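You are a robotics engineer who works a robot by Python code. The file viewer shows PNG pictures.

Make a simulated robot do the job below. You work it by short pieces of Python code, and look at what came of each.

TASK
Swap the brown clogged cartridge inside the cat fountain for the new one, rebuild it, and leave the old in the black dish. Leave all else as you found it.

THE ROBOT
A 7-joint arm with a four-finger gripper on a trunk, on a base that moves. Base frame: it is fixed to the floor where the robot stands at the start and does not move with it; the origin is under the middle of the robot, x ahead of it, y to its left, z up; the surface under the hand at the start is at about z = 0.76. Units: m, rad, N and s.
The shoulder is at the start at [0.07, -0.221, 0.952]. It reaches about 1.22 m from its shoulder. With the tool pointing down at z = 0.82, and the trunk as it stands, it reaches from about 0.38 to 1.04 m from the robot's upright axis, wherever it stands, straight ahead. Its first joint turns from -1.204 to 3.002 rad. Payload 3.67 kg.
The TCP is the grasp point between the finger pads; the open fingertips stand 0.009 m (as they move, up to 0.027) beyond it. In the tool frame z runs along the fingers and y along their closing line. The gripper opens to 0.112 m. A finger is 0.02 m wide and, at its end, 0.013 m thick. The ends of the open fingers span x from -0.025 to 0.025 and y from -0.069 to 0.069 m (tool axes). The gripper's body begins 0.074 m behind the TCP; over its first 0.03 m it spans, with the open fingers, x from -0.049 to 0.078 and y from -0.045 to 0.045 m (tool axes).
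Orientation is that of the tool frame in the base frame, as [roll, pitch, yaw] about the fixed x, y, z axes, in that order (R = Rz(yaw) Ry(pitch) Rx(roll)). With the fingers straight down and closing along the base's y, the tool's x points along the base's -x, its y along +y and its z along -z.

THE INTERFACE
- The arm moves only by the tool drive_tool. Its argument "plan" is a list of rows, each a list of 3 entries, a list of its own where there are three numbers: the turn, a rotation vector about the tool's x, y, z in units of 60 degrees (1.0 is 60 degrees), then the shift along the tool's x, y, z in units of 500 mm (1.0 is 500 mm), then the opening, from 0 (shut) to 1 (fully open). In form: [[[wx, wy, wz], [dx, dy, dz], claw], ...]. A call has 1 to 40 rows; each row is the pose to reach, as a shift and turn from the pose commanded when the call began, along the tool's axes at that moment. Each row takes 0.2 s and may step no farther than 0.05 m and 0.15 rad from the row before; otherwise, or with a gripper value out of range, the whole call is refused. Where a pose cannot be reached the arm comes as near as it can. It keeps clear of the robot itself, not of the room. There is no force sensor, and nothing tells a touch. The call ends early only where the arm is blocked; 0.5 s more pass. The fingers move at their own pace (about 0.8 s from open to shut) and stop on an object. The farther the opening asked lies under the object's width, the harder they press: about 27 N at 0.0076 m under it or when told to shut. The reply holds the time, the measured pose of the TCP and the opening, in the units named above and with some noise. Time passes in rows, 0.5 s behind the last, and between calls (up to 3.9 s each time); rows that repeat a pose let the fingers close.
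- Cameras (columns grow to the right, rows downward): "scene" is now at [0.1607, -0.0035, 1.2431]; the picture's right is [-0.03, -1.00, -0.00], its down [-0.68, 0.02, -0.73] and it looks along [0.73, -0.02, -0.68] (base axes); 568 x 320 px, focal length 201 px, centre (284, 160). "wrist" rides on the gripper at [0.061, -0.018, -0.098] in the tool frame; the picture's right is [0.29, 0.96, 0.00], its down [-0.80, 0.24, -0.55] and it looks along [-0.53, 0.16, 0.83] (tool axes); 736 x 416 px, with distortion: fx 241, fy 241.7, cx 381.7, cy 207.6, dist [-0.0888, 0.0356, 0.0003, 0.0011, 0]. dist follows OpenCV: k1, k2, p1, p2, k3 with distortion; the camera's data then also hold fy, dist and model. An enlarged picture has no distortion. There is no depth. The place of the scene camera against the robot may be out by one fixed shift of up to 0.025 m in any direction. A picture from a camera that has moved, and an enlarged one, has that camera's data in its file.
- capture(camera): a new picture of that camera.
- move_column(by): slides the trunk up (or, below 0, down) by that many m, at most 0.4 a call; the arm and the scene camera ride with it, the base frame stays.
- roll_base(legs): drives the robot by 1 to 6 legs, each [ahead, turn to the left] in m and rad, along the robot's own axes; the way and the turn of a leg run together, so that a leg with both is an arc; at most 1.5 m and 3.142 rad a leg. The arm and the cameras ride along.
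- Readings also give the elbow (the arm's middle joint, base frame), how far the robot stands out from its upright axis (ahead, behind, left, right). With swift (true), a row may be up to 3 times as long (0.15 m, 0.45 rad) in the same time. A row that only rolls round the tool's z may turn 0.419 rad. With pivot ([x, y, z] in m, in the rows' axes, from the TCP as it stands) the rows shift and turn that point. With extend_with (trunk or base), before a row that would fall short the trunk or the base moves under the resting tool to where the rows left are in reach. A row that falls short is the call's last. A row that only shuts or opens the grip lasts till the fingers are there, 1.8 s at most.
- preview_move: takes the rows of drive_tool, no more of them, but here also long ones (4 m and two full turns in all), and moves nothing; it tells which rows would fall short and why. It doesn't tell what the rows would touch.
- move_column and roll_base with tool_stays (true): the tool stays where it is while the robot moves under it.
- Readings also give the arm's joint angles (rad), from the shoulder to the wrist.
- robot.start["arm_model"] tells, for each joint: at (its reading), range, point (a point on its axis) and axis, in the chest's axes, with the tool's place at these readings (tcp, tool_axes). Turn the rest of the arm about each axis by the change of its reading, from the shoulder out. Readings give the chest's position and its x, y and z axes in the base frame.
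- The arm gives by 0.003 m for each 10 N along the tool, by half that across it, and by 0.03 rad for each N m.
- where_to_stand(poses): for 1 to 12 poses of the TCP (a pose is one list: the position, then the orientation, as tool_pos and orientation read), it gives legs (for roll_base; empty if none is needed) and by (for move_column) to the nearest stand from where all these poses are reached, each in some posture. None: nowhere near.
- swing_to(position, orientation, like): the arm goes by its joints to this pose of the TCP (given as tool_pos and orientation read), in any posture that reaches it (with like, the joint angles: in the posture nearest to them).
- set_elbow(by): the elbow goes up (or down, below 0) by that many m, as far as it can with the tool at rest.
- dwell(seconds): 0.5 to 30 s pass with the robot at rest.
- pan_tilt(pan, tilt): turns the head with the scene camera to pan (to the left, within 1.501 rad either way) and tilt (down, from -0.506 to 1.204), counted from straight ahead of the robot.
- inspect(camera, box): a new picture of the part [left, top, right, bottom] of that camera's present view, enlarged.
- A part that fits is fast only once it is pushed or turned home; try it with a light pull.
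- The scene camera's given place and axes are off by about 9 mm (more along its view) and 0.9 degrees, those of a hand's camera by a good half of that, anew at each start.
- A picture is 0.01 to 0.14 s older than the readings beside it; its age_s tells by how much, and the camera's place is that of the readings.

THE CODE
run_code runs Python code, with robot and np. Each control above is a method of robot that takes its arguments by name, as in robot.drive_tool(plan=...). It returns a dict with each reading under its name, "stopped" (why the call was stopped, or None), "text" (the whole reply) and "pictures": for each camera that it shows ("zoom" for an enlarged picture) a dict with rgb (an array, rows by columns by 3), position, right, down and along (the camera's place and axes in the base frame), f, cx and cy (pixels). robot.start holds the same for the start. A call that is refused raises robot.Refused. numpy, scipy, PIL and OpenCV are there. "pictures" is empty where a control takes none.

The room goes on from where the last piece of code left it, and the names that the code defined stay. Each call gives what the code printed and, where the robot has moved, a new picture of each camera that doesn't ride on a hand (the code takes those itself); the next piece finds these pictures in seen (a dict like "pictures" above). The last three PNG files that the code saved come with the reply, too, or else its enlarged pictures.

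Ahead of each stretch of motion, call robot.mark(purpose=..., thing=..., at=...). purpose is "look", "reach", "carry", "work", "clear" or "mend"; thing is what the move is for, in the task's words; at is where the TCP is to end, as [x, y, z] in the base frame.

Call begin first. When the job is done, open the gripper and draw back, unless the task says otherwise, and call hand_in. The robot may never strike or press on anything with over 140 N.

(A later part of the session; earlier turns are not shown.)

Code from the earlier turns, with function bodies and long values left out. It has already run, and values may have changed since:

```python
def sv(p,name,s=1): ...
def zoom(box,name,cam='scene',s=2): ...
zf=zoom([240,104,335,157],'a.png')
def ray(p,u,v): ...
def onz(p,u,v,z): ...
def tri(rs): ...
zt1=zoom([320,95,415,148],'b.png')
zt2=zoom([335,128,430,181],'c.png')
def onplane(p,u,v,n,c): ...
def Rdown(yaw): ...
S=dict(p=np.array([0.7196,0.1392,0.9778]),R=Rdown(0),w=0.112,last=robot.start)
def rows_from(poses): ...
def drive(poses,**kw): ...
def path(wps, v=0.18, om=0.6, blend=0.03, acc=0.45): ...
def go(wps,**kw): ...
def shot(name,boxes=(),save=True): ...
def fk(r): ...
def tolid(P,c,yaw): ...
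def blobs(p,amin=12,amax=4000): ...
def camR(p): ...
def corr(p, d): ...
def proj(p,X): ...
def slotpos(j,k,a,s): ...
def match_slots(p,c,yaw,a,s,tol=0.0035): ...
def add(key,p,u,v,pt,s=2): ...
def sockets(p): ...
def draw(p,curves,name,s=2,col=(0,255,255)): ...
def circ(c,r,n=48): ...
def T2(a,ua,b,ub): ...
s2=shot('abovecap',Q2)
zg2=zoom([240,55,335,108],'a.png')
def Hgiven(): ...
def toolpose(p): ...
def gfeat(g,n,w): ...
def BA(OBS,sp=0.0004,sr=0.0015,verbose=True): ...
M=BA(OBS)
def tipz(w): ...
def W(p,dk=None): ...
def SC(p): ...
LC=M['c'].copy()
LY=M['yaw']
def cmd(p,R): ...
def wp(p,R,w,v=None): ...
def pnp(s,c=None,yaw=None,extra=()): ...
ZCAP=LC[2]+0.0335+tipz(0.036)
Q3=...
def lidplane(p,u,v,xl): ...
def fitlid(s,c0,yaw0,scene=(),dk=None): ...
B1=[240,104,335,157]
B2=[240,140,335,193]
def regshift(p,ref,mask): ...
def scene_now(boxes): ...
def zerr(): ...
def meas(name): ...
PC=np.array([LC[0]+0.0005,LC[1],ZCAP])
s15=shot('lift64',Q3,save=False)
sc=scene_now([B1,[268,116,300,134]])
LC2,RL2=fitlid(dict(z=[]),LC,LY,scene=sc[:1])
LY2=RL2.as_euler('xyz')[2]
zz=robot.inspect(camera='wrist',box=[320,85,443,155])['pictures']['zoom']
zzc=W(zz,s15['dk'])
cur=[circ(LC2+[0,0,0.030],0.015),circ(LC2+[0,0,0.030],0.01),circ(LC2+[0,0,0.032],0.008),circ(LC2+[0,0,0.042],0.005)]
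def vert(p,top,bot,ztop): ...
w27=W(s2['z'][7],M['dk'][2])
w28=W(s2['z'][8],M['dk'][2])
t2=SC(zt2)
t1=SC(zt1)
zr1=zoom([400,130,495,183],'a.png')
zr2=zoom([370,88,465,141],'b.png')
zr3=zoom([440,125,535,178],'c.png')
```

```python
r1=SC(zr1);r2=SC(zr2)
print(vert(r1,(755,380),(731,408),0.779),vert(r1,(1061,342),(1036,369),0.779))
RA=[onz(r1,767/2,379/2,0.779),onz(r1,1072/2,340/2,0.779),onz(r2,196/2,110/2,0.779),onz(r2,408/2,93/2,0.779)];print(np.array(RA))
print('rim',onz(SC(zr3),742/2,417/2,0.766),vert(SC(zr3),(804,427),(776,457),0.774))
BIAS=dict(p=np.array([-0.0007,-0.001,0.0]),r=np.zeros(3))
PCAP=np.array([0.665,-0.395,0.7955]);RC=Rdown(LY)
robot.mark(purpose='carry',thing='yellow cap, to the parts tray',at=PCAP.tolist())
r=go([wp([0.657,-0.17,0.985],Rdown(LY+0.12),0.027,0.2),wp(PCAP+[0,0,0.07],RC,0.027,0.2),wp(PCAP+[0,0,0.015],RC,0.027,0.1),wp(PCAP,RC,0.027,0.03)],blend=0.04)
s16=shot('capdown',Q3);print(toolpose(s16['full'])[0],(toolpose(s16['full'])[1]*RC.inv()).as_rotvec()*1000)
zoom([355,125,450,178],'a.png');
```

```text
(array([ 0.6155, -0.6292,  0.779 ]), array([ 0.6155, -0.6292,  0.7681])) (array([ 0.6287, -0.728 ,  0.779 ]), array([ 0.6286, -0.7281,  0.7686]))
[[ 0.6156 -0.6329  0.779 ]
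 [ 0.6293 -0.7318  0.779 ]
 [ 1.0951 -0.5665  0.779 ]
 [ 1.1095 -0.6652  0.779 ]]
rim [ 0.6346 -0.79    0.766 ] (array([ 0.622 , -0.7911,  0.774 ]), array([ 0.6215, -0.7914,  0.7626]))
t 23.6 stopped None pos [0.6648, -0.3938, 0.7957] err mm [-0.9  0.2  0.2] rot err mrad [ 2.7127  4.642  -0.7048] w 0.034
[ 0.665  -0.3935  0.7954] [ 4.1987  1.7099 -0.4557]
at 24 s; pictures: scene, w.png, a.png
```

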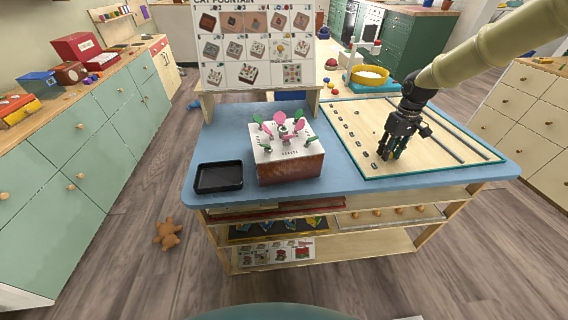

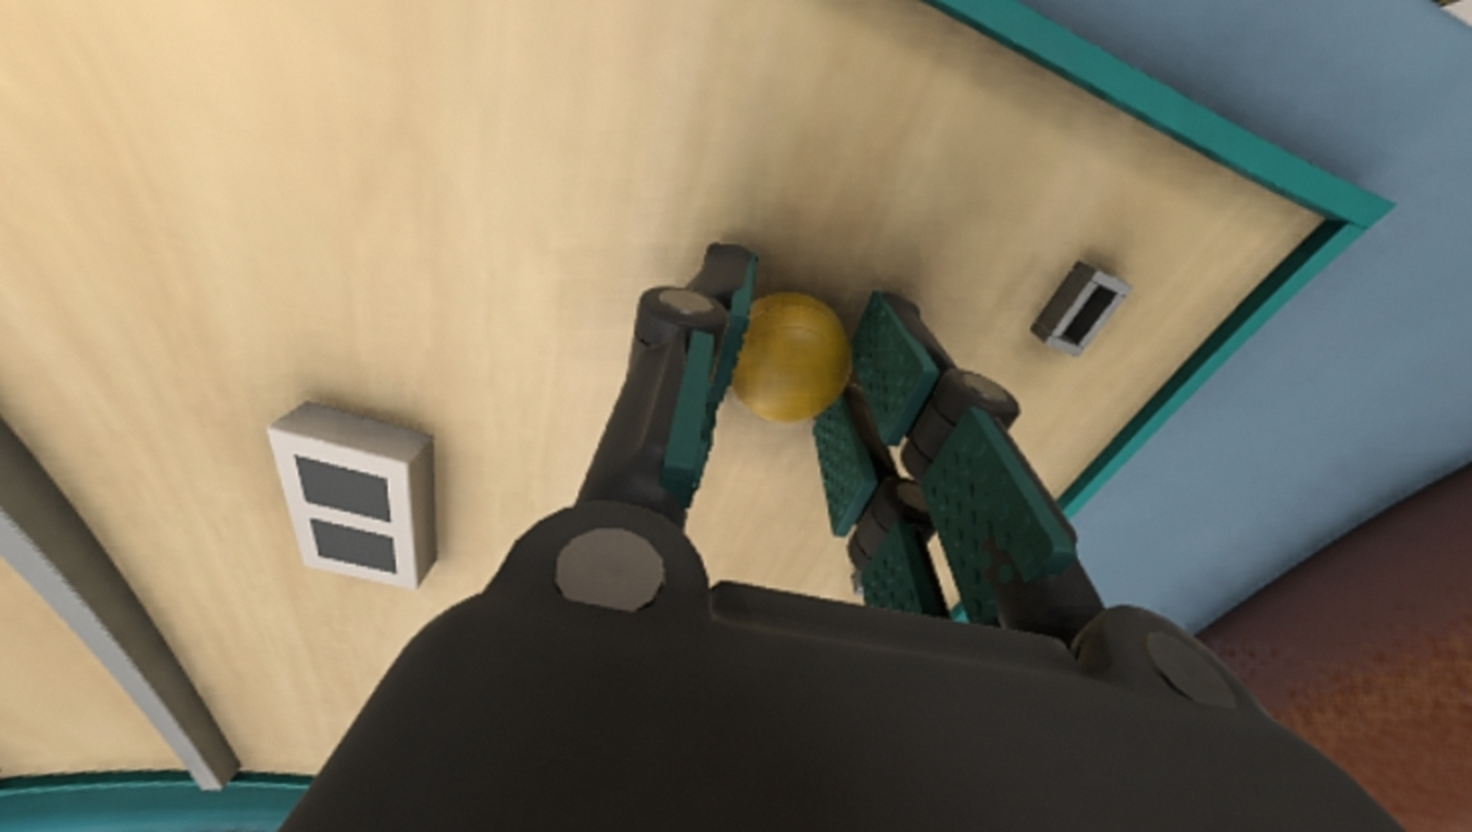

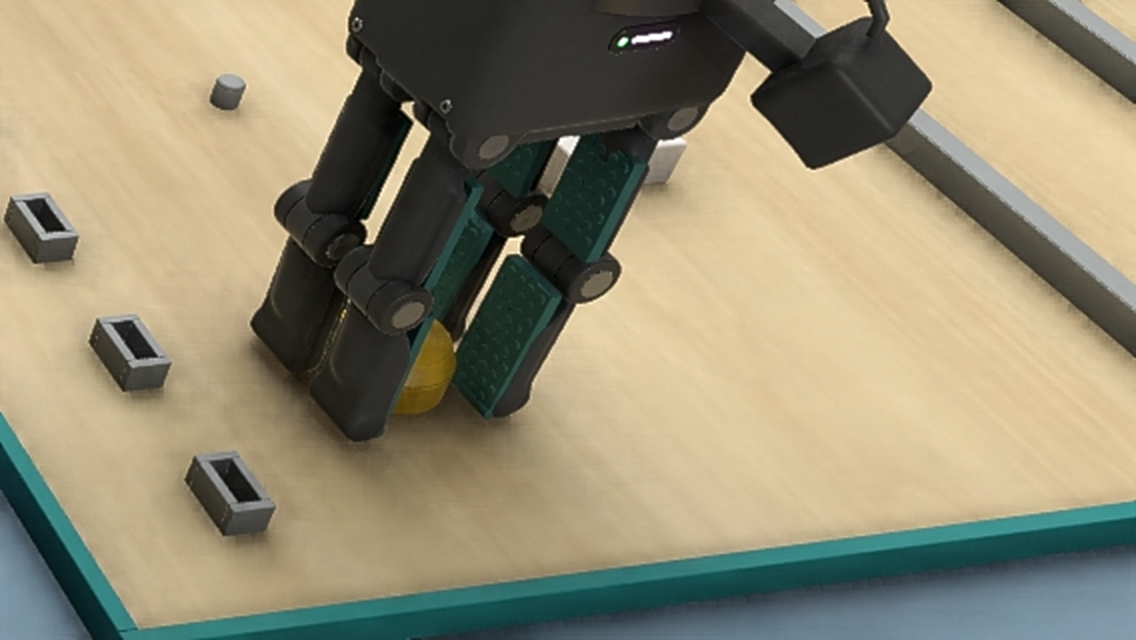

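```python
s16['z'].append(robot.inspect(camera='wrist',box=[105,190,289,294])['pictures']['zoom']);sv(s16['z'][-1],'a.png',2)
robot.mark(purpose='clear',thing='yellow cap',at=(PCAP+[0,0,0.05]).tolist())
p0,R0=cmd(PCAP,RC)
Rl=Rdown(LY2)
hov=LC2+[0,0,0.046+0.0268]
pre=[(p0,R0,0.038),(p0,R0,0.047)]
S0=dict(S);S['w']=0.047
ps=path([wp(PCAP+[0,0,0.035],RC,0.047,0.12),wp(PCAP+[0,0.02,0.12],RC,0.047,0.2),wp([0.657,-0.2,0.985],Rl,0.042,0.2),wp([LC2[0],LC2[1],0.985],Rl,0.038,0.2),wp(hov,Rl,0.038,0.08)],blend=0.035)
S.update(S0)
print(len(ps));print(np.array([p[0] for p in ps]))
```

```text
18
[[ 0.6657 -0.394   0.8055]
 [ 0.6657 -0.3933  0.8274]
 [ 0.6657 -0.3881  0.8557]
 [ 0.6657 -0.3793  0.8928]
 [ 0.6651 -0.3602  0.9209]
 [ 0.6635 -0.3248  0.935 ]
 [ 0.6618 -0.2893  0.9491]
 [ 0.6602 -0.2539  0.9632]
 [ 0.6586 -0.2184  0.9773]
 [ 0.6575 -0.1818  0.985 ]
 [ 0.657  -0.1437  0.985 ]
 [ 0.6566 -0.1056  0.985 ]
 [ 0.6561 -0.0675  0.985 ]
 [ 0.6558 -0.0376  0.9838]
 [ 0.6557 -0.0291  0.9752]
 [ 0.6557 -0.028   0.9611]
 [ 0.6557 -0.028   0.9459]
 [ 0.6557 -0.028   0.936 ]]
at 24 s; pictures: a.png
```

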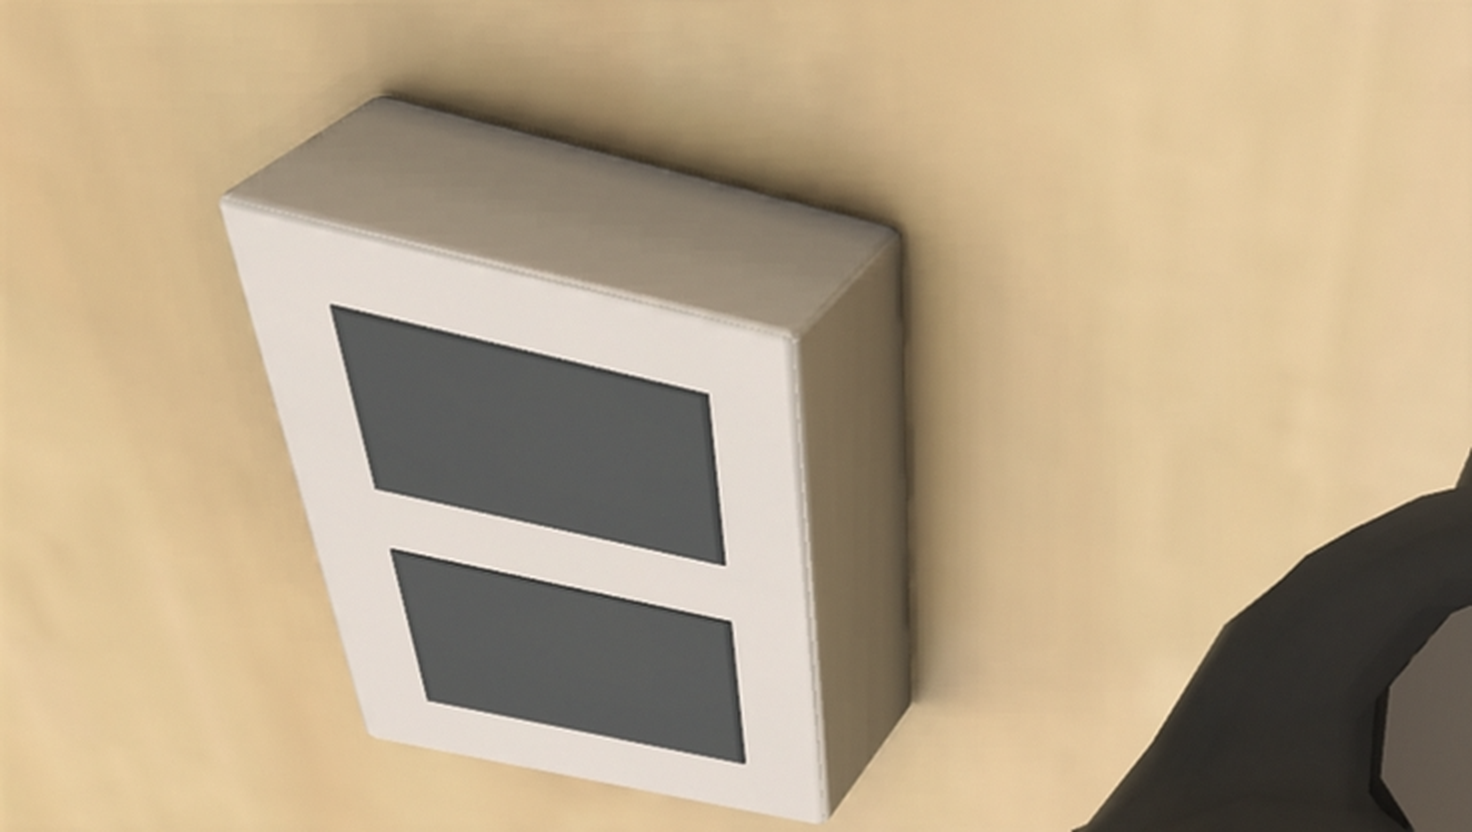

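```python
def release(p,R,w0,w1,up):
    p0,R0=cmd(p,R);S0=dict(S);S['p']=p0;S['R']=R0;S['w']=w1
    ps=path([wp(np.array(p)+[0,0,up],R,w1,0.12)]);S.update(S0)
    return drive([(p0,R0,w0),(p0,R0,w1)]+ps)
r=release(PCAP,RC,0.039,0.047,0.05)
s17=shot('capleft',[(310,100,494,204),(150,130,334,234)],save=False)
robot.mark(purpose='reach',thing='lid of the fountain, by its collar',at=(LC2+[0,0,0.039]).tolist())
r=go([wp(PCAP+[0,0.03,0.12],RC,0.047,0.2),wp([0.657,-0.2,0.985],Rl,0.042,0.2),wp([LC2[0],LC2[1],0.985],Rl,0.038,0.2),wp(hov,Rl,0.038,0.08)],blend=0.035)
s18=shot('abovecollar',Q3);t,R=pnp(s18,LC2,LY2)
sv(s17['z'][0],'a.png',1.5)
zoom([240,95,335,148],'b.png');
```

```text
t 25.6 stopped None pos [0.6656, -0.3952, 0.8452] err mm [-0.1 -1.2 -0.3] rot err mrad [ 4.8773  4.0608 -2.706 ] w 0.0463
t 29.2 stopped None pos [0.6554, -0.0284, 0.9357] err mm [-0.2626 -0.4495 -0.3382] rot err mrad [ 1.761  -0.6599 -3.0959] w 0.0388
pnp n 16 8 rms 0.34 dk [ 0.9919 -0.1872 -1.2002 -0.4215  0.1398  1.5979] tool [ 0.6543 -0.0283  0.9364] in lid mm [-0.4966  0.7159 73.1859] rot vs lid [ 1.9126 -1.2935 -3.3661]
   bias p [-1.3312 -0.3993  0.3859] r [ 1.9126 -1.2935 -3.3661]
at 29 s; pictures: scene, w.png, a.png, b.png
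```

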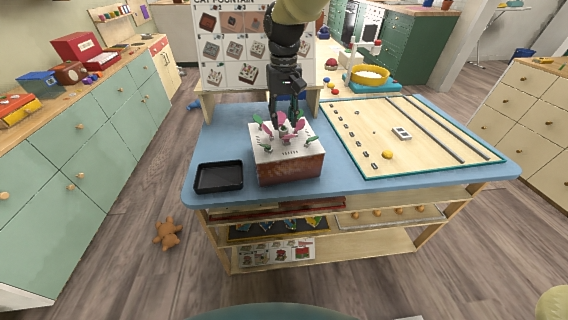

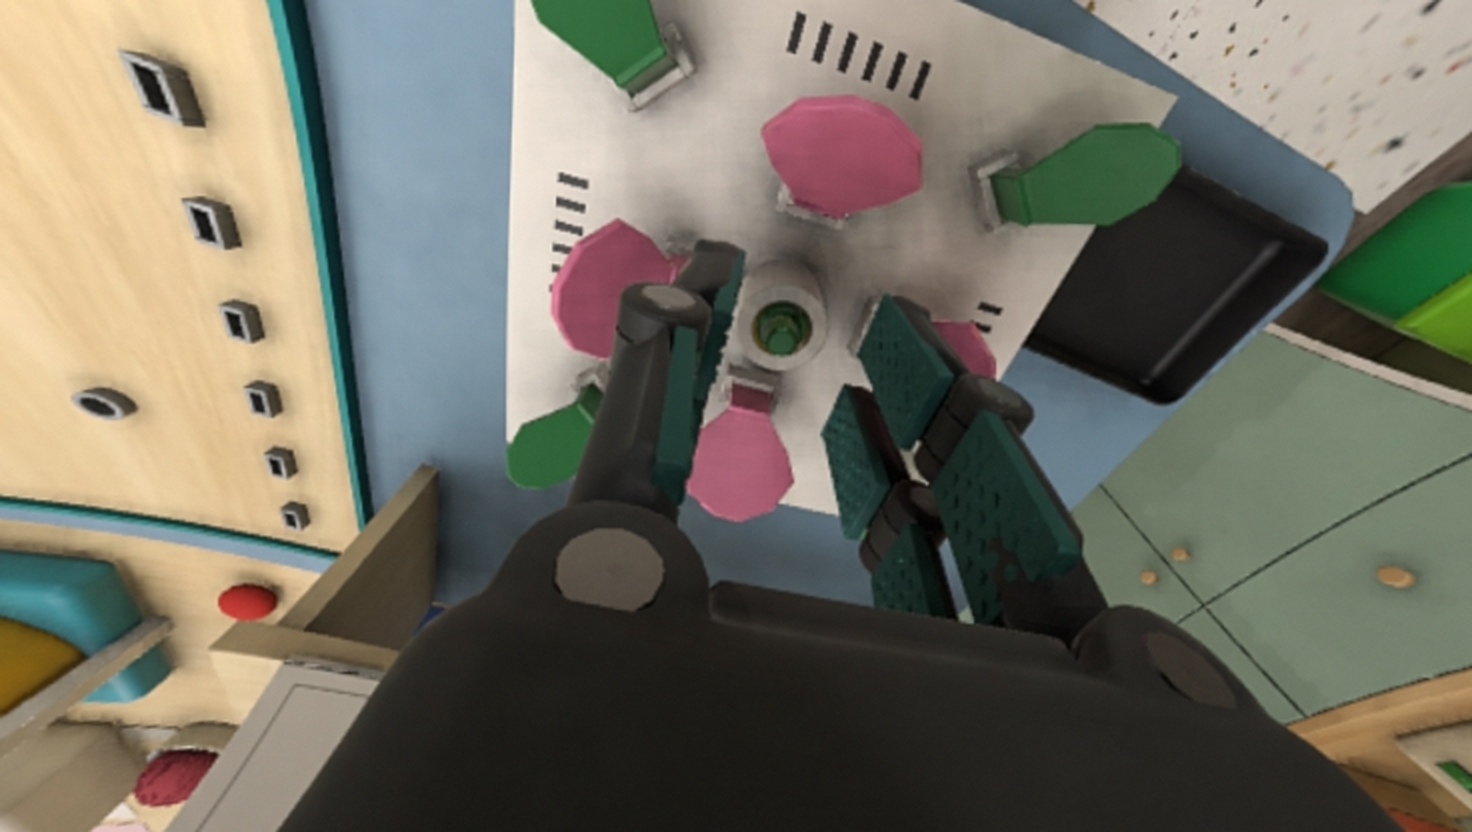

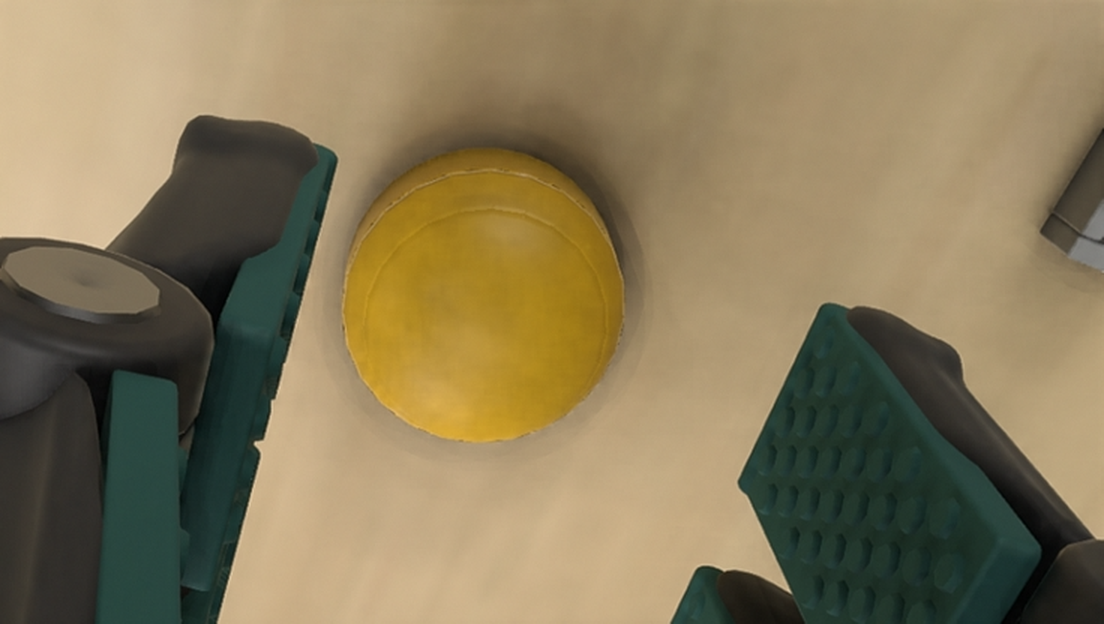

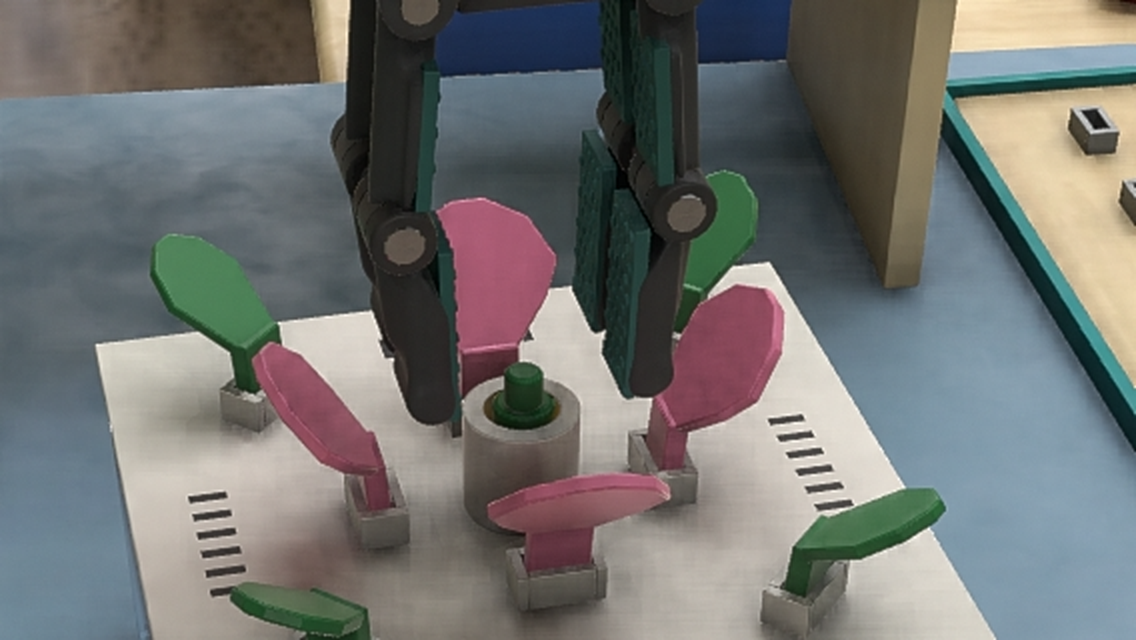

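```python
BIAS=dict(p=np.array([-0.0011,-0.0006,0.0003]),r=np.zeros(3))
PG=LC2+[0,0,0.040]
ps=path([wp(PG,Rl,0.038,0.05)]);p0,R0=cmd(PG,Rl)
r=drive(ps+[(p0,R0,0.038),(p0,R0,0.031),(p0,R0,0.020),(p0,R0,0.020)])
Q4=[(300,0,484,104),(420,0,604,104),(220,60,404,164),(440,110,624,214),(310,110,494,214),(200,160,384,264)]
s19=shot('collargrip',Q4)
sc=scene_now([B1,B2]);LC3,RL3=fitlid(dict(z=[]),LC2,LY2,scene=sc);LY3=RL3.as_euler('xyz')[2]
t,R=pnp(s19,LC3,LY3);sv(sc[0],'a.png',2)
RAILY=np.arctan2(RA[2][1]-RA[0][1],RA[2][0]-RA[0][0]);mid=(RA[0]+RA[1])/2;dirr=np.array([np.cos(RAILY),np.sin(RAILY),0])
for d in (0.28,0.31):
    PL=mid+dirr*d+[0,0,0.003+0.040];print(RAILY,PL)
    print(robot.preview_move(plan=rows_from([(PG+[0,0,0.07],Rl,0.02),([0.70,-0.30,0.97],Rl,0.02),(PL+[0,0,0.08],Rdown(RAILY),0.02),(PL,Rdown(RAILY),0.02)]))['text'])
```

```text
t 31.6 stopped None pos [0.6542, -0.0301, 0.9029] err mm [-1.8626 -1.7495 -0.0382] rot err mrad [ 1.761  -0.6599 -3.0959] w 0.0259
scene shift px [ 0.0064 -0.2531]
lid fit n 21 rms 0.09 c [ 0.6545 -0.0297  0.8631] vs home mm [-0.6092  0.5357  0.2093] rot [0.1836 0.8847 0.691 ]
pnp n 12 9 rms 0.43 dk [ 0.1472 -0.609  -0.0078 -0.6122 -0.7867  1.4099] tool [ 0.6544 -0.0298  0.903 ] in lid mm [-0.1449 -0.1246 39.9224] rot vs lid [ 3.307  -2.0167 -3.9297]
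   bias p [-1.6785 -1.4761  0.0428] r [ 3.3067 -2.0172 -3.6377]
0.137481041441789 [ 0.8998 -0.644   0.822 ]
every row is in reach
0.137481041441789 [ 0.9295 -0.6399  0.822 ]
every row is in reach
at 32 s; pictures: scene, w.png, a.png
```

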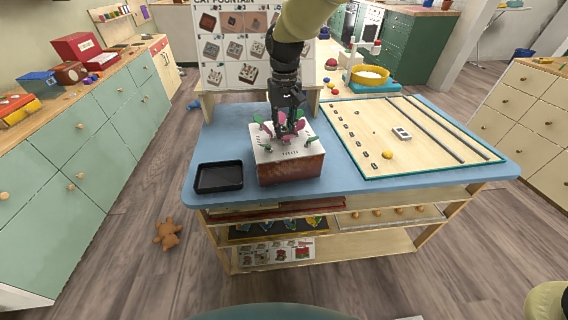

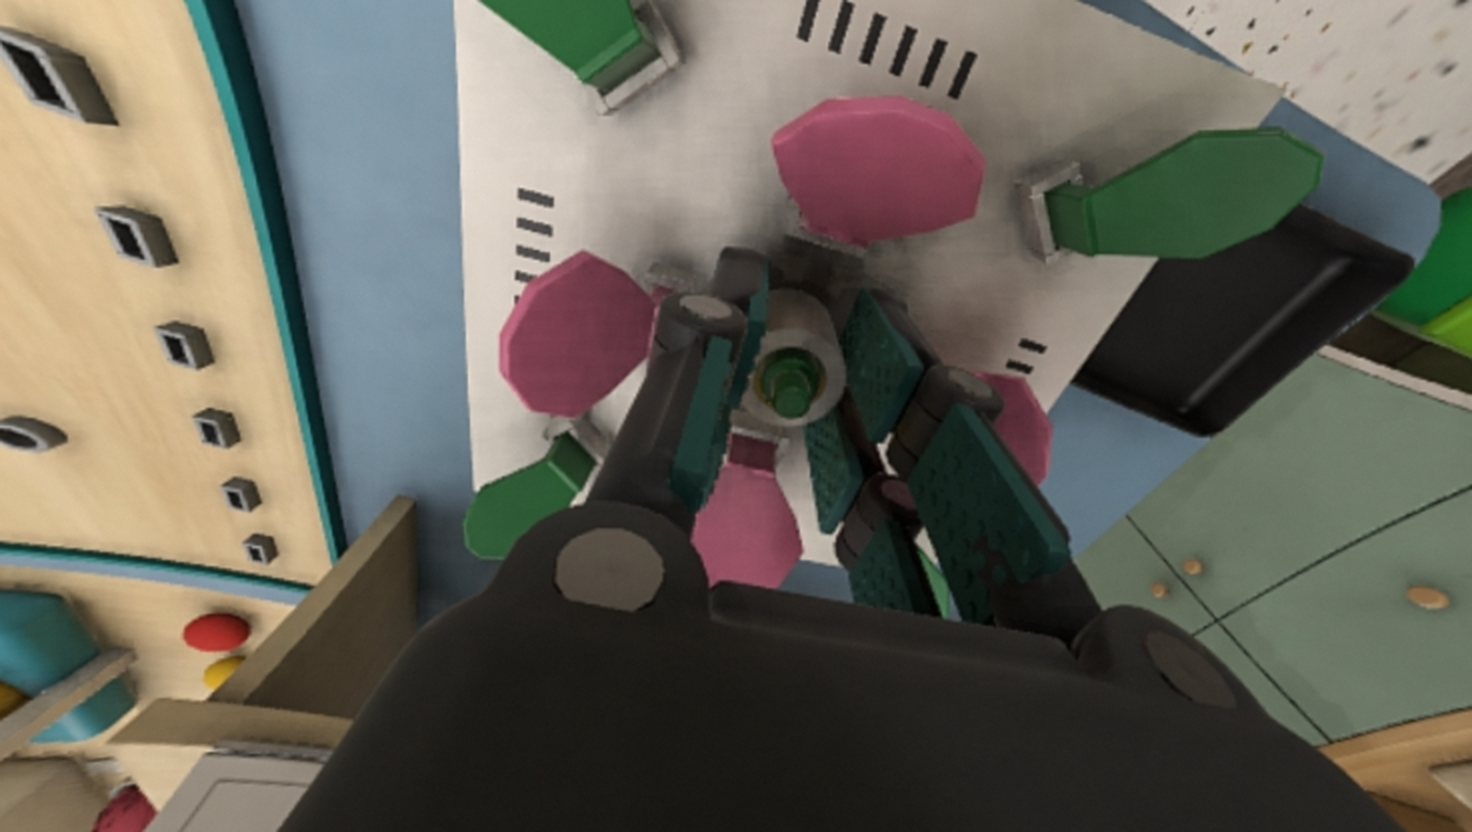

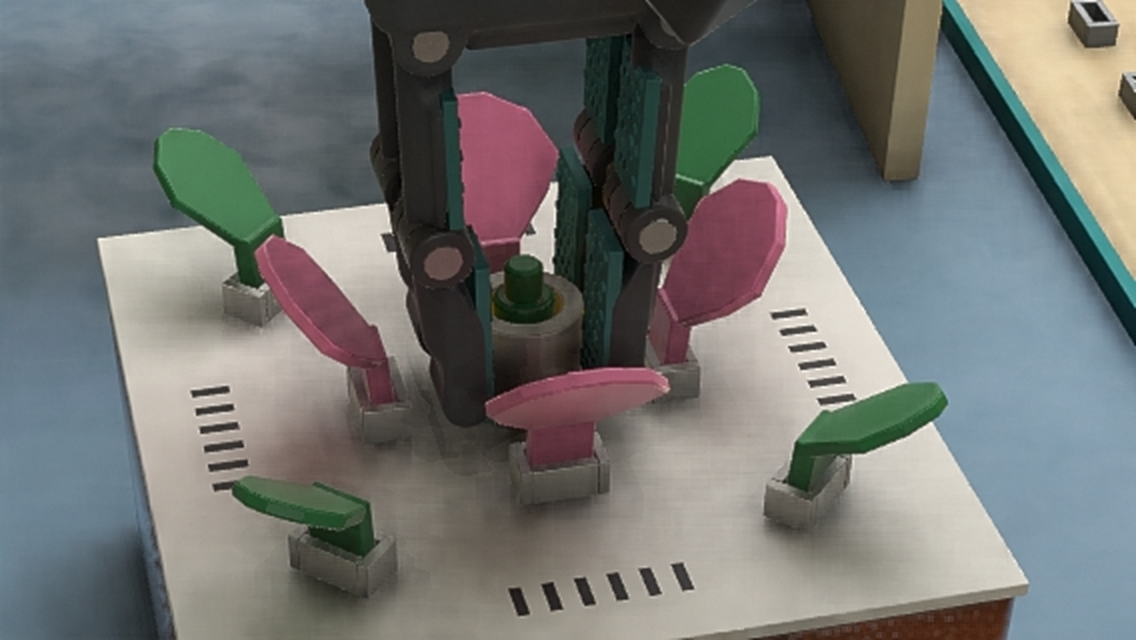

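```python
legp=onz(SC(zf),918/2,181/2,0.762);print('leg',legp)
for x in (0.86,0.88,0.9): print(onplane(SC(zg2),1002/2,366/2,[1,0,0],x))
LIDGRIP=dict(t=t.copy(),R=R,c=LC3.copy(),Rl=RL3)
robot.mark(purpose='carry',thing='lid of the fountain, off the tube and to the rails',at=[0.92,-0.641,0.822])
r=go([wp(PG+[0,0.0005,0.015],Rl,0.020,0.04),wp(PG+[0,0,0.07],Rl,0.020,0.08)],blend=0.003)
s20=shot('lidup',Q4)
sc=scene_now([[240,85,335,138],[240,125,335,178]]);sv(sc[0],'a.png',2);sv(sc[1],'b.png',2)
```

```text
leg [ 0.9222 -0.1862  0.762 ]
[ 0.86   -0.1819  0.9386]
[ 0.88   -0.1866  0.9302]
[ 0.9    -0.1914  0.9219]
t 33.2 stopped None pos [0.6559, -0.0286, 0.9727] err mm [-0.1626 -0.2495 -0.2382] rot err mrad [ 1.761  -0.6599 -3.0959] w 0.0259
scene shift px [-0.2476 -0.1471]
at 33 s; pictures: scene, w.png, a.png, b.png
```

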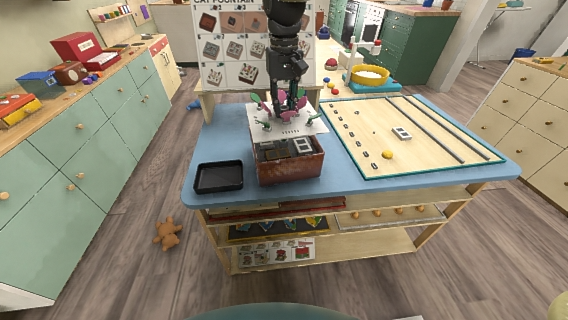

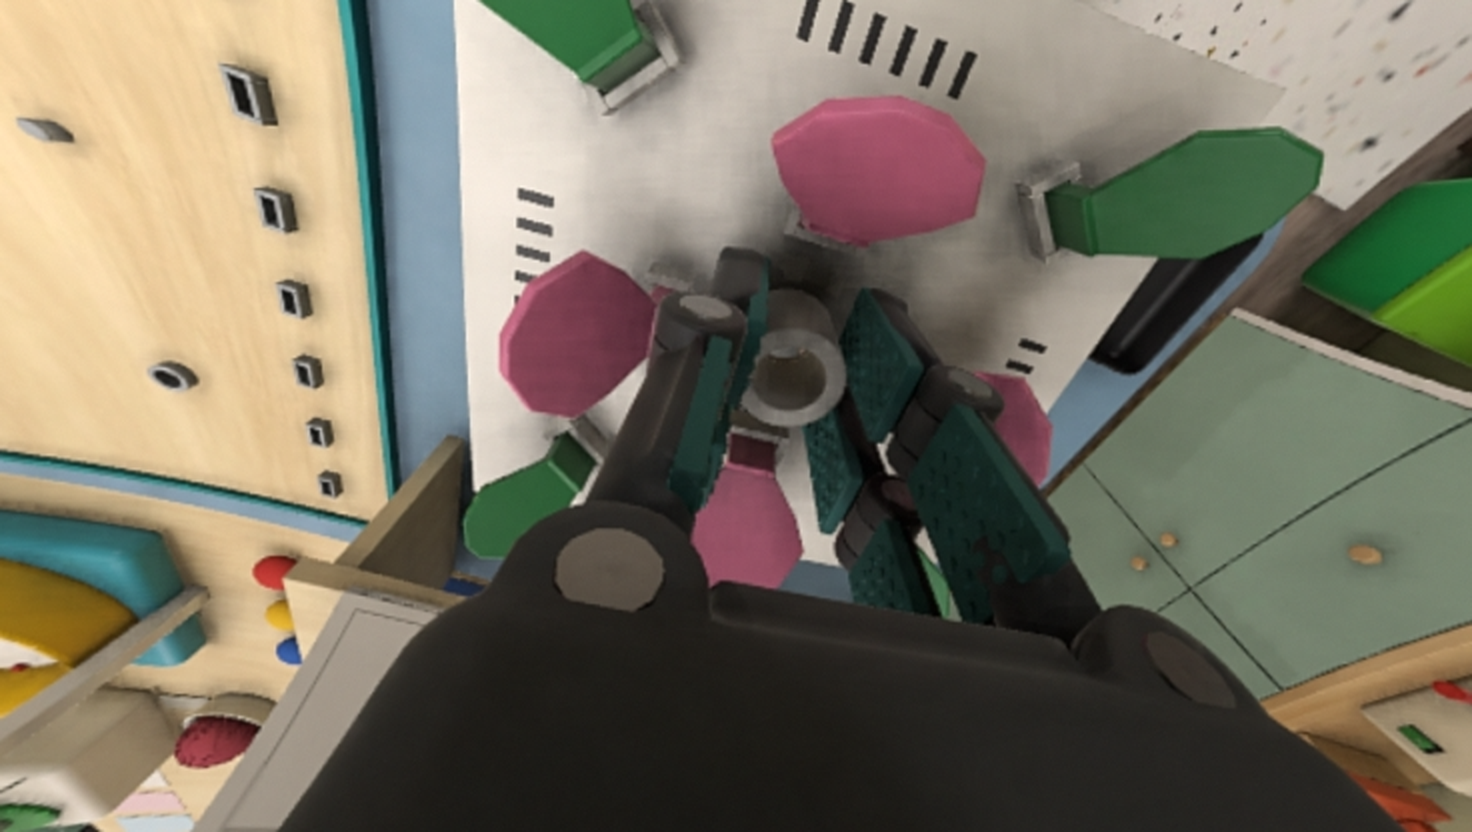

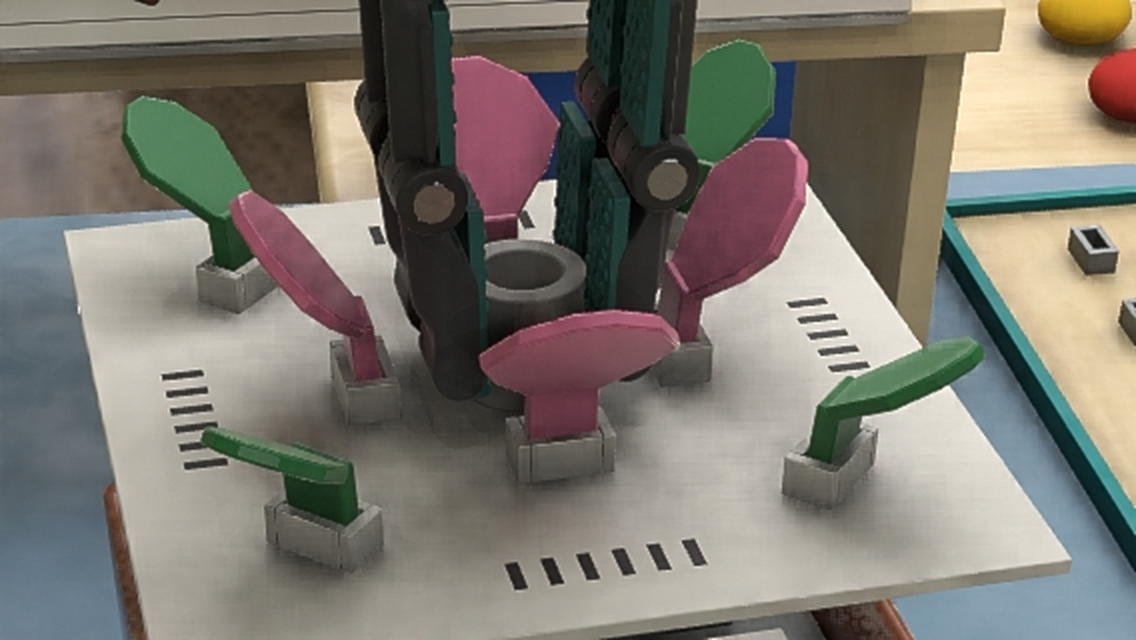

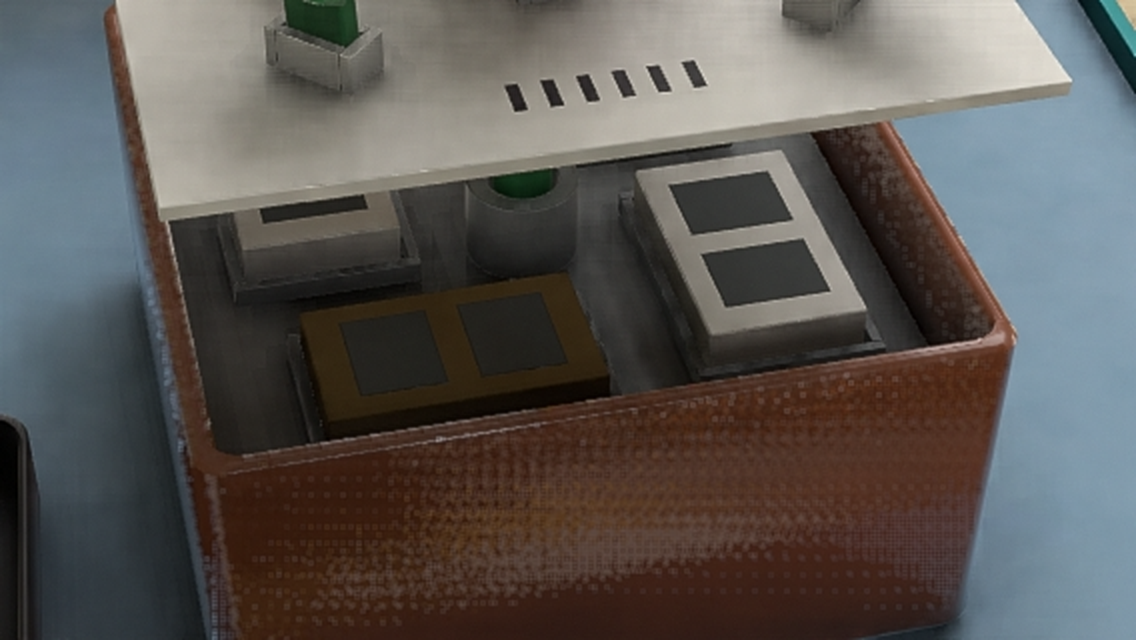

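```python
BIAS=dict(p=np.array([-0.0007,-0.0007,0.0]),r=np.zeros(3))
PL=mid+dirr*0.302+[0.001,-0.002,0];PL[2]=0.7775+0.003+0.040;RR=Rdown(RAILY)
robot.mark(purpose='carry',thing='lid of the fountain, to the rails',at=PL.tolist())
r=go([wp([0.675,-0.29,0.972],Rdown(0.17),0.020,0.2),wp([PL[0]-0.01,PL[1]+0.015,0.885],RR,0.020,0.2),wp(PL+[0,0,0.04],RR,0.020,0.1),wp(PL+[0,0,0.007],RR,0.020,0.05)],blend=0.05,acc=0.35)
s21=shot('lidrails',Q4);print(r['text'])
print(toolpose(s21['full'])[0],(toolpose(s21['full'])[1]*RR.inv()).as_rotvec()*1000)
zl=zoom([385,90,480,143],'a.png')
scin=scene_now([[240,115,335,168]]);sv(scin[0],'b.png',2)
```

```text
t 38.7 stopped None pos [0.9235, -0.6422, 0.8268] err mm [ 0.2216  0.0691 -0.7   ] rot err mrad [-0.45   -1.0718  0.1113] w 0.0259
t: 38.7
tool_pos: [0.9235, -0.6422, 0.8268]
orientation: [-3.141, 0.001, -3.004]
width: 0.0259
joint angles: [2.082, 0.553, 0.164, 0.773, -0.426, -1.292, -0.433]
elbow: [0.4765, -0.4894, 1.1377]
joints allow a turn about the tool's z of: [3.84, -2.618]
trunk travel left (down, up): [-0.4, 0.44]
robot x, y, heading: [-0.0019, 0.0006, 0.001]
stands out: [0.978, 0.28, 0.3, 0.697]
chest position: [0.0009, 0.0002, 0.9621]
chest axes: [[1.0, 0.0, -0.0005], [0.0, 1.0, 0.0009], [0.0005, -0.0009, 1.0]]
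head pan, tilt: [-0.031, 0.749]
[ 0.9231 -0.6428  0.8276] [ 0.6942 -1.7172  3.3306]
scene shift px [-1.1183 -0.2038]
at 39 s; pictures: scene, w.png, a.png, b.png
```

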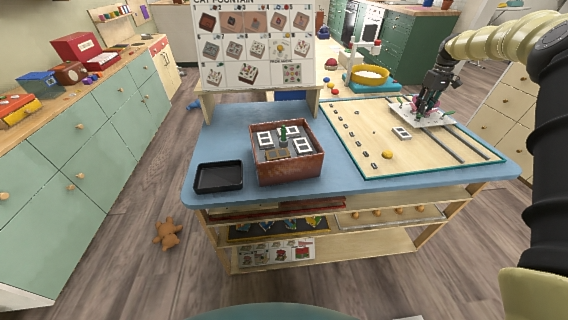

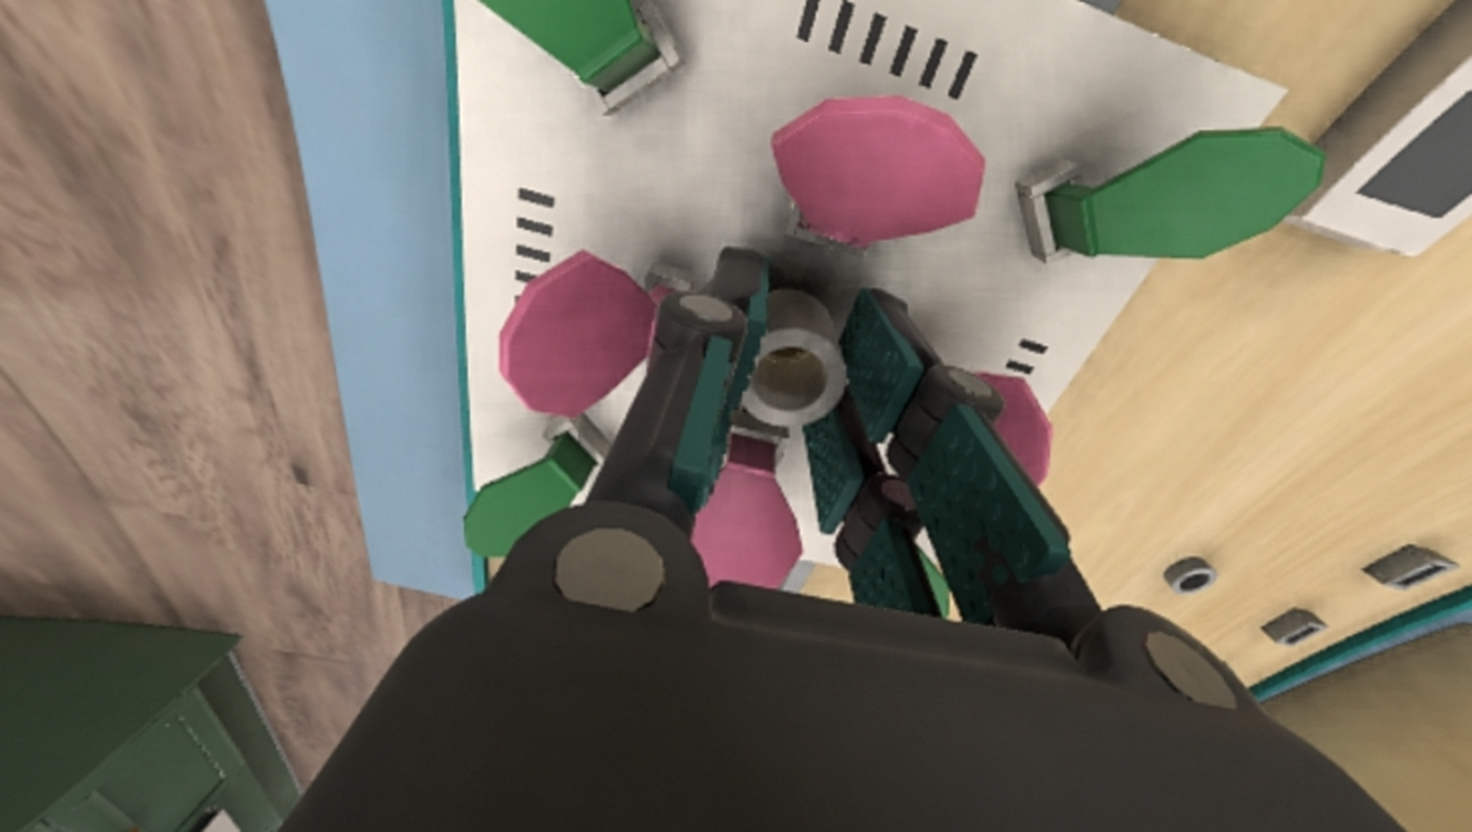

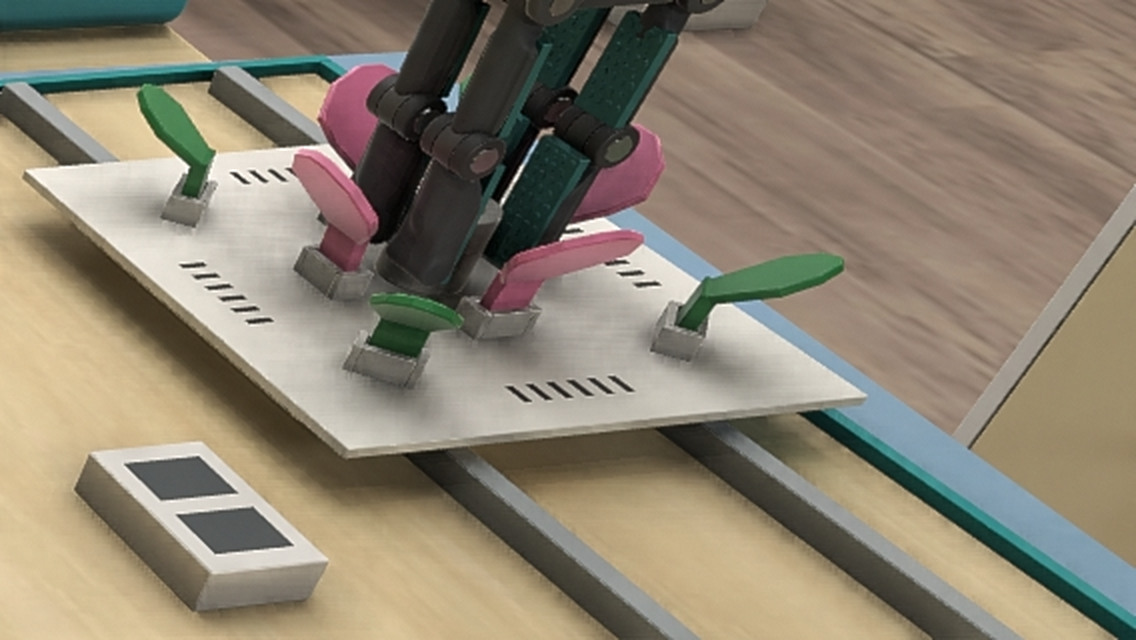

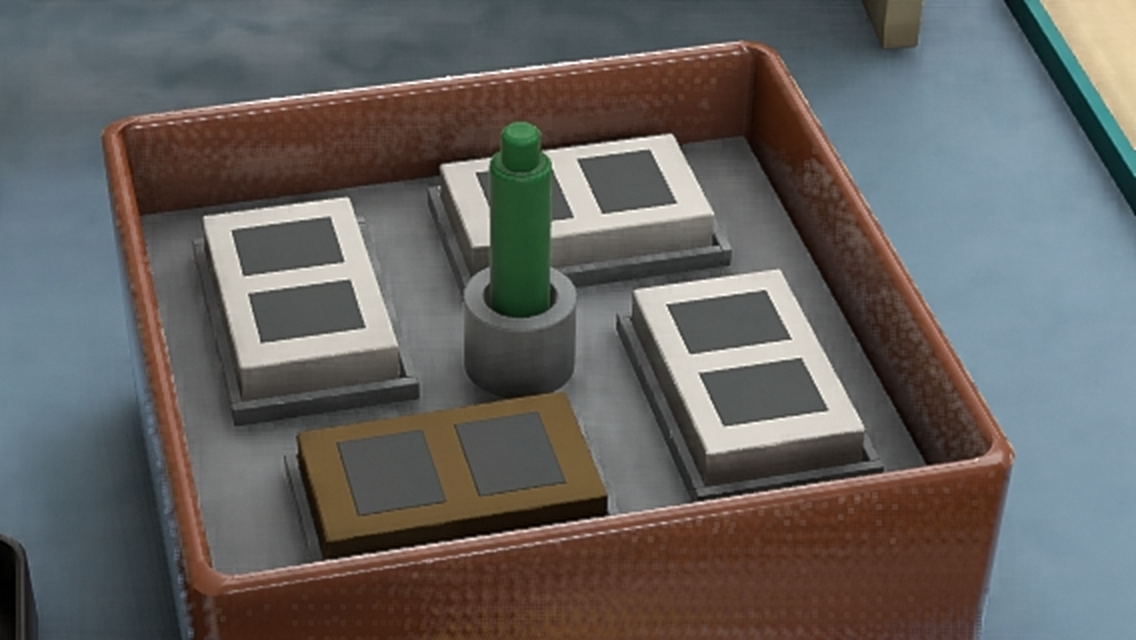

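```python
wc=W(s16['z'][-1]);t1=SC(zt1)
# new cartridge: outer top corners near-right, near-left, far-left, far-right
wpx=[(221,201),(797,338),(823,824),(369,736)];spx=[(1105,504),(990,516),(867,394),(980,383)]
NC=[]
for a_,b_ in zip(wpx,spx):
    X,e=T2(wc,a_,t1,b_);NC.append(X);print(X,round(e[0]*1000,2))
for zt in (0.780,0.781,0.782):
    cs=np.array([onz(wc,u/2-.25,v/2-.25,zt) for u,v in wpx]);print(zt,cs.mean(0),[np.linalg.norm(cs[i]-cs[(i+1)%4]).round(4) for i in range(4)],np.arctan2(*(cs[2]+cs[3]-cs[0]-cs[1])[[1,0]]),vert(wc,(797,338),(900,231),zt)[1][2],vert(wc,(823,824),(913,702),zt)[1][2])
pp=np.array([onz(wc,u/2-.25,v/2-.25,0.7812) for u,v in [(330,304),(710,393),(725,566),(375,489),(390,547),(732,621),(746,764),(427,701)]])
cc=pp.mean(0);print(cc,tolid(pp,cc,0.137)*1000)
si=SC(scin[0])
px=dict(brown=[(299,432),(566,392),(607,496),(325,543)],left=[(203,214),(349,197),(397,346),(239,369)],far=[(440,165),(672,134),(714,213),(473,248)],right=[(632,289),(779,269),(864,430),(708,456)])
for zt in (-0.010,-0.013,-0.016):
  print(zt)
  for n,q in px.items():
    cs=tolid(np.array([onz(si,u/2-.25,v/2-.25,LC[2]+zt) for u,v in q]),LC,LY)*1000;print('  ',n,cs.mean(0).round(1),[np.linalg.norm(cs[i]-cs[(i+1)%4]).round(1).item() for i in range(4)],cs[:,:2].round(1).tolist())
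print('rim',[tolid(onz(si,u/2-.25,v/2-.25,LC[2]-0.003),LC,LY)[:2]*1000 for u,v in [(440,83),(600,510),(600,526),(150,360),(890,255)]])
```

```text
[ 0.7499 -0.5218  0.7853] 0.91
[ 0.7453 -0.4829  0.7845] 0.72
[ 0.8155 -0.4748  0.7828] 0.22
[ 0.8169 -0.5131  0.7854] 0.04
0.78 [ 0.7894 -0.5012  0.78  ] [np.float64(0.0419), np.float64(0.0699), np.float64(0.0415), np.float64(0.0696)] 0.13349866327423635 0.7650020604932102 0.7642422038740222
0.781 [ 0.7879 -0.5006  0.781 ] [np.float64(0.0415), np.float64(0.0693), np.float64(0.0412), np.float64(0.069)] 0.13349866327423635 0.7661311027971545 0.7653777839859609
0.782 [ 0.7864 -0.5     0.782 ] [np.float64(0.0412), np.float64(0.0687), np.float64(0.0408), np.float64(0.0684)] 0.13349866327423715 0.7672601451010986 0.7665133640978996
[ 0.7882 -0.5008  0.7812] [[-26.0545 -14.0476   0.    ]
 [-26.219   14.1553   0.    ]
 [ -3.8913  13.9669   0.    ]
 [ -3.8717 -14.0922   0.    ]
 [  3.7942 -14.0329   0.    ]
 [  3.8669  14.0951   0.    ]
 [ 26.1108  14.0694   0.    ]
 [ 26.2645 -14.114    0.    ]]
-0.01
   brown [-62.7  32.9 -10. ] [67.9, 40.2, 68.6, 41.0] [[-42.5, 66.6], [-42.3, -1.2], [-82.5, -1.2], [-83.5, 67.4]]
   left [ 19.8  56.8 -10. ] [40.5, 68.1, 40.9, 69.3] [[54.6, 76.9], [53.7, 36.4], [-14.5, 36.5], [-14.7, 77.3]]
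   far [ 43.4 -25.7 -10. ] [68.1, 40.1, 68.2, 40.7] [[63.3, 8.6], [63.8, -59.5], [23.7, -60.0], [22.6, 8.2]]
   right [-39.2 -49.1 -10. ] [40.7, 68.2, 40.4, 69.2] [[-4.7, -28.8], [-5.0, -69.4], [-73.2, -69.3], [-73.9, -28.9]]
-0.013
   brown [-59.3  32.2 -13. ] [68.4, 40.5, 69.1, 41.3] [[-38.9, 66.2], [-38.7, -2.2], [-79.2, -2.1], [-80.3, 67.0]]
   left [ 23.8  56.3 -13. ] [40.8, 68.7, 41.2, 69.9] [[58.9, 76.5], [57.9, 35.7], [-10.7, 35.8], [-10.9, 77.0]]
   far [ 47.6 -26.8 -13. ] [68.7, 40.5, 68.7, 41.0] [[67.7, 7.7], [68.2, -61.0], [27.7, -61.4], [26.7, 7.3]]
   right [-35.6 -50.5 -13. ] [41.0, 68.8, 40.7, 69.8] [[-0.8, -30.0], [-1.1, -70.9], [-69.9, -70.8], [-70.6, -30.1]]
-0.016
   brown [-55.9  31.5 -16. ] [68.9, 40.8, 69.7, 41.6] [[-35.4, 65.8], [-35.2, -3.1], [-76.0, -3.1], [-77.0, 66.6]]
   left [ 27.8  55.8 -16. ] [41.1, 69.2, 41.5, 70.4] [[63.2, 76.2], [62.2, 35.1], [-7.0, 35.2], [-7.2, 76.7]]
   far [ 51.8 -28.  -16. ] [69.2, 40.8, 69.2, 41.3] [[72.0, 6.8], [72.5, -62.4], [31.7, -62.8], [30.7, 6.4]]
   right [-32.1 -51.8 -16. ] [41.3, 69.3, 41.0, 70.3] [[3.0, -31.1], [2.7, -72.4], [-66.6, -72.3], [-67.3, -31.3]]
rim [array([94.1426,  1.8877]), array([-94.3408,   3.9346]), array([-99.6823,   5.3501]), array([-14.8464,  99.2538]), array([-14.5833, -96.5299])]
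at 39 s; pictures: none, as the robot has not moved
```

```python
r=go([wp(PL+[0,0,-0.0008],RR,0.020,0.025)])
s22=shot('lidset',Q4,save=False);print(toolpose(s22['full'])[0],(toolpose(s22['full'])[1]*RR.inv()).as_rotvec()*1000)
zl2=zoom([385,90,480,143],'a.png')
```

```text
t 39.4 stopped None pos [0.9237, -0.6424, 0.8267] err mm [ 0.4216 -0.1309  7.    ] rot err mrad [-3.8638 -5.5824  0.1001] w 0.0259
[ 0.9216 -0.643   0.8259] [-4.556  -5.7633  2.2032]
at 39 s; pictures: scene, a.png
```

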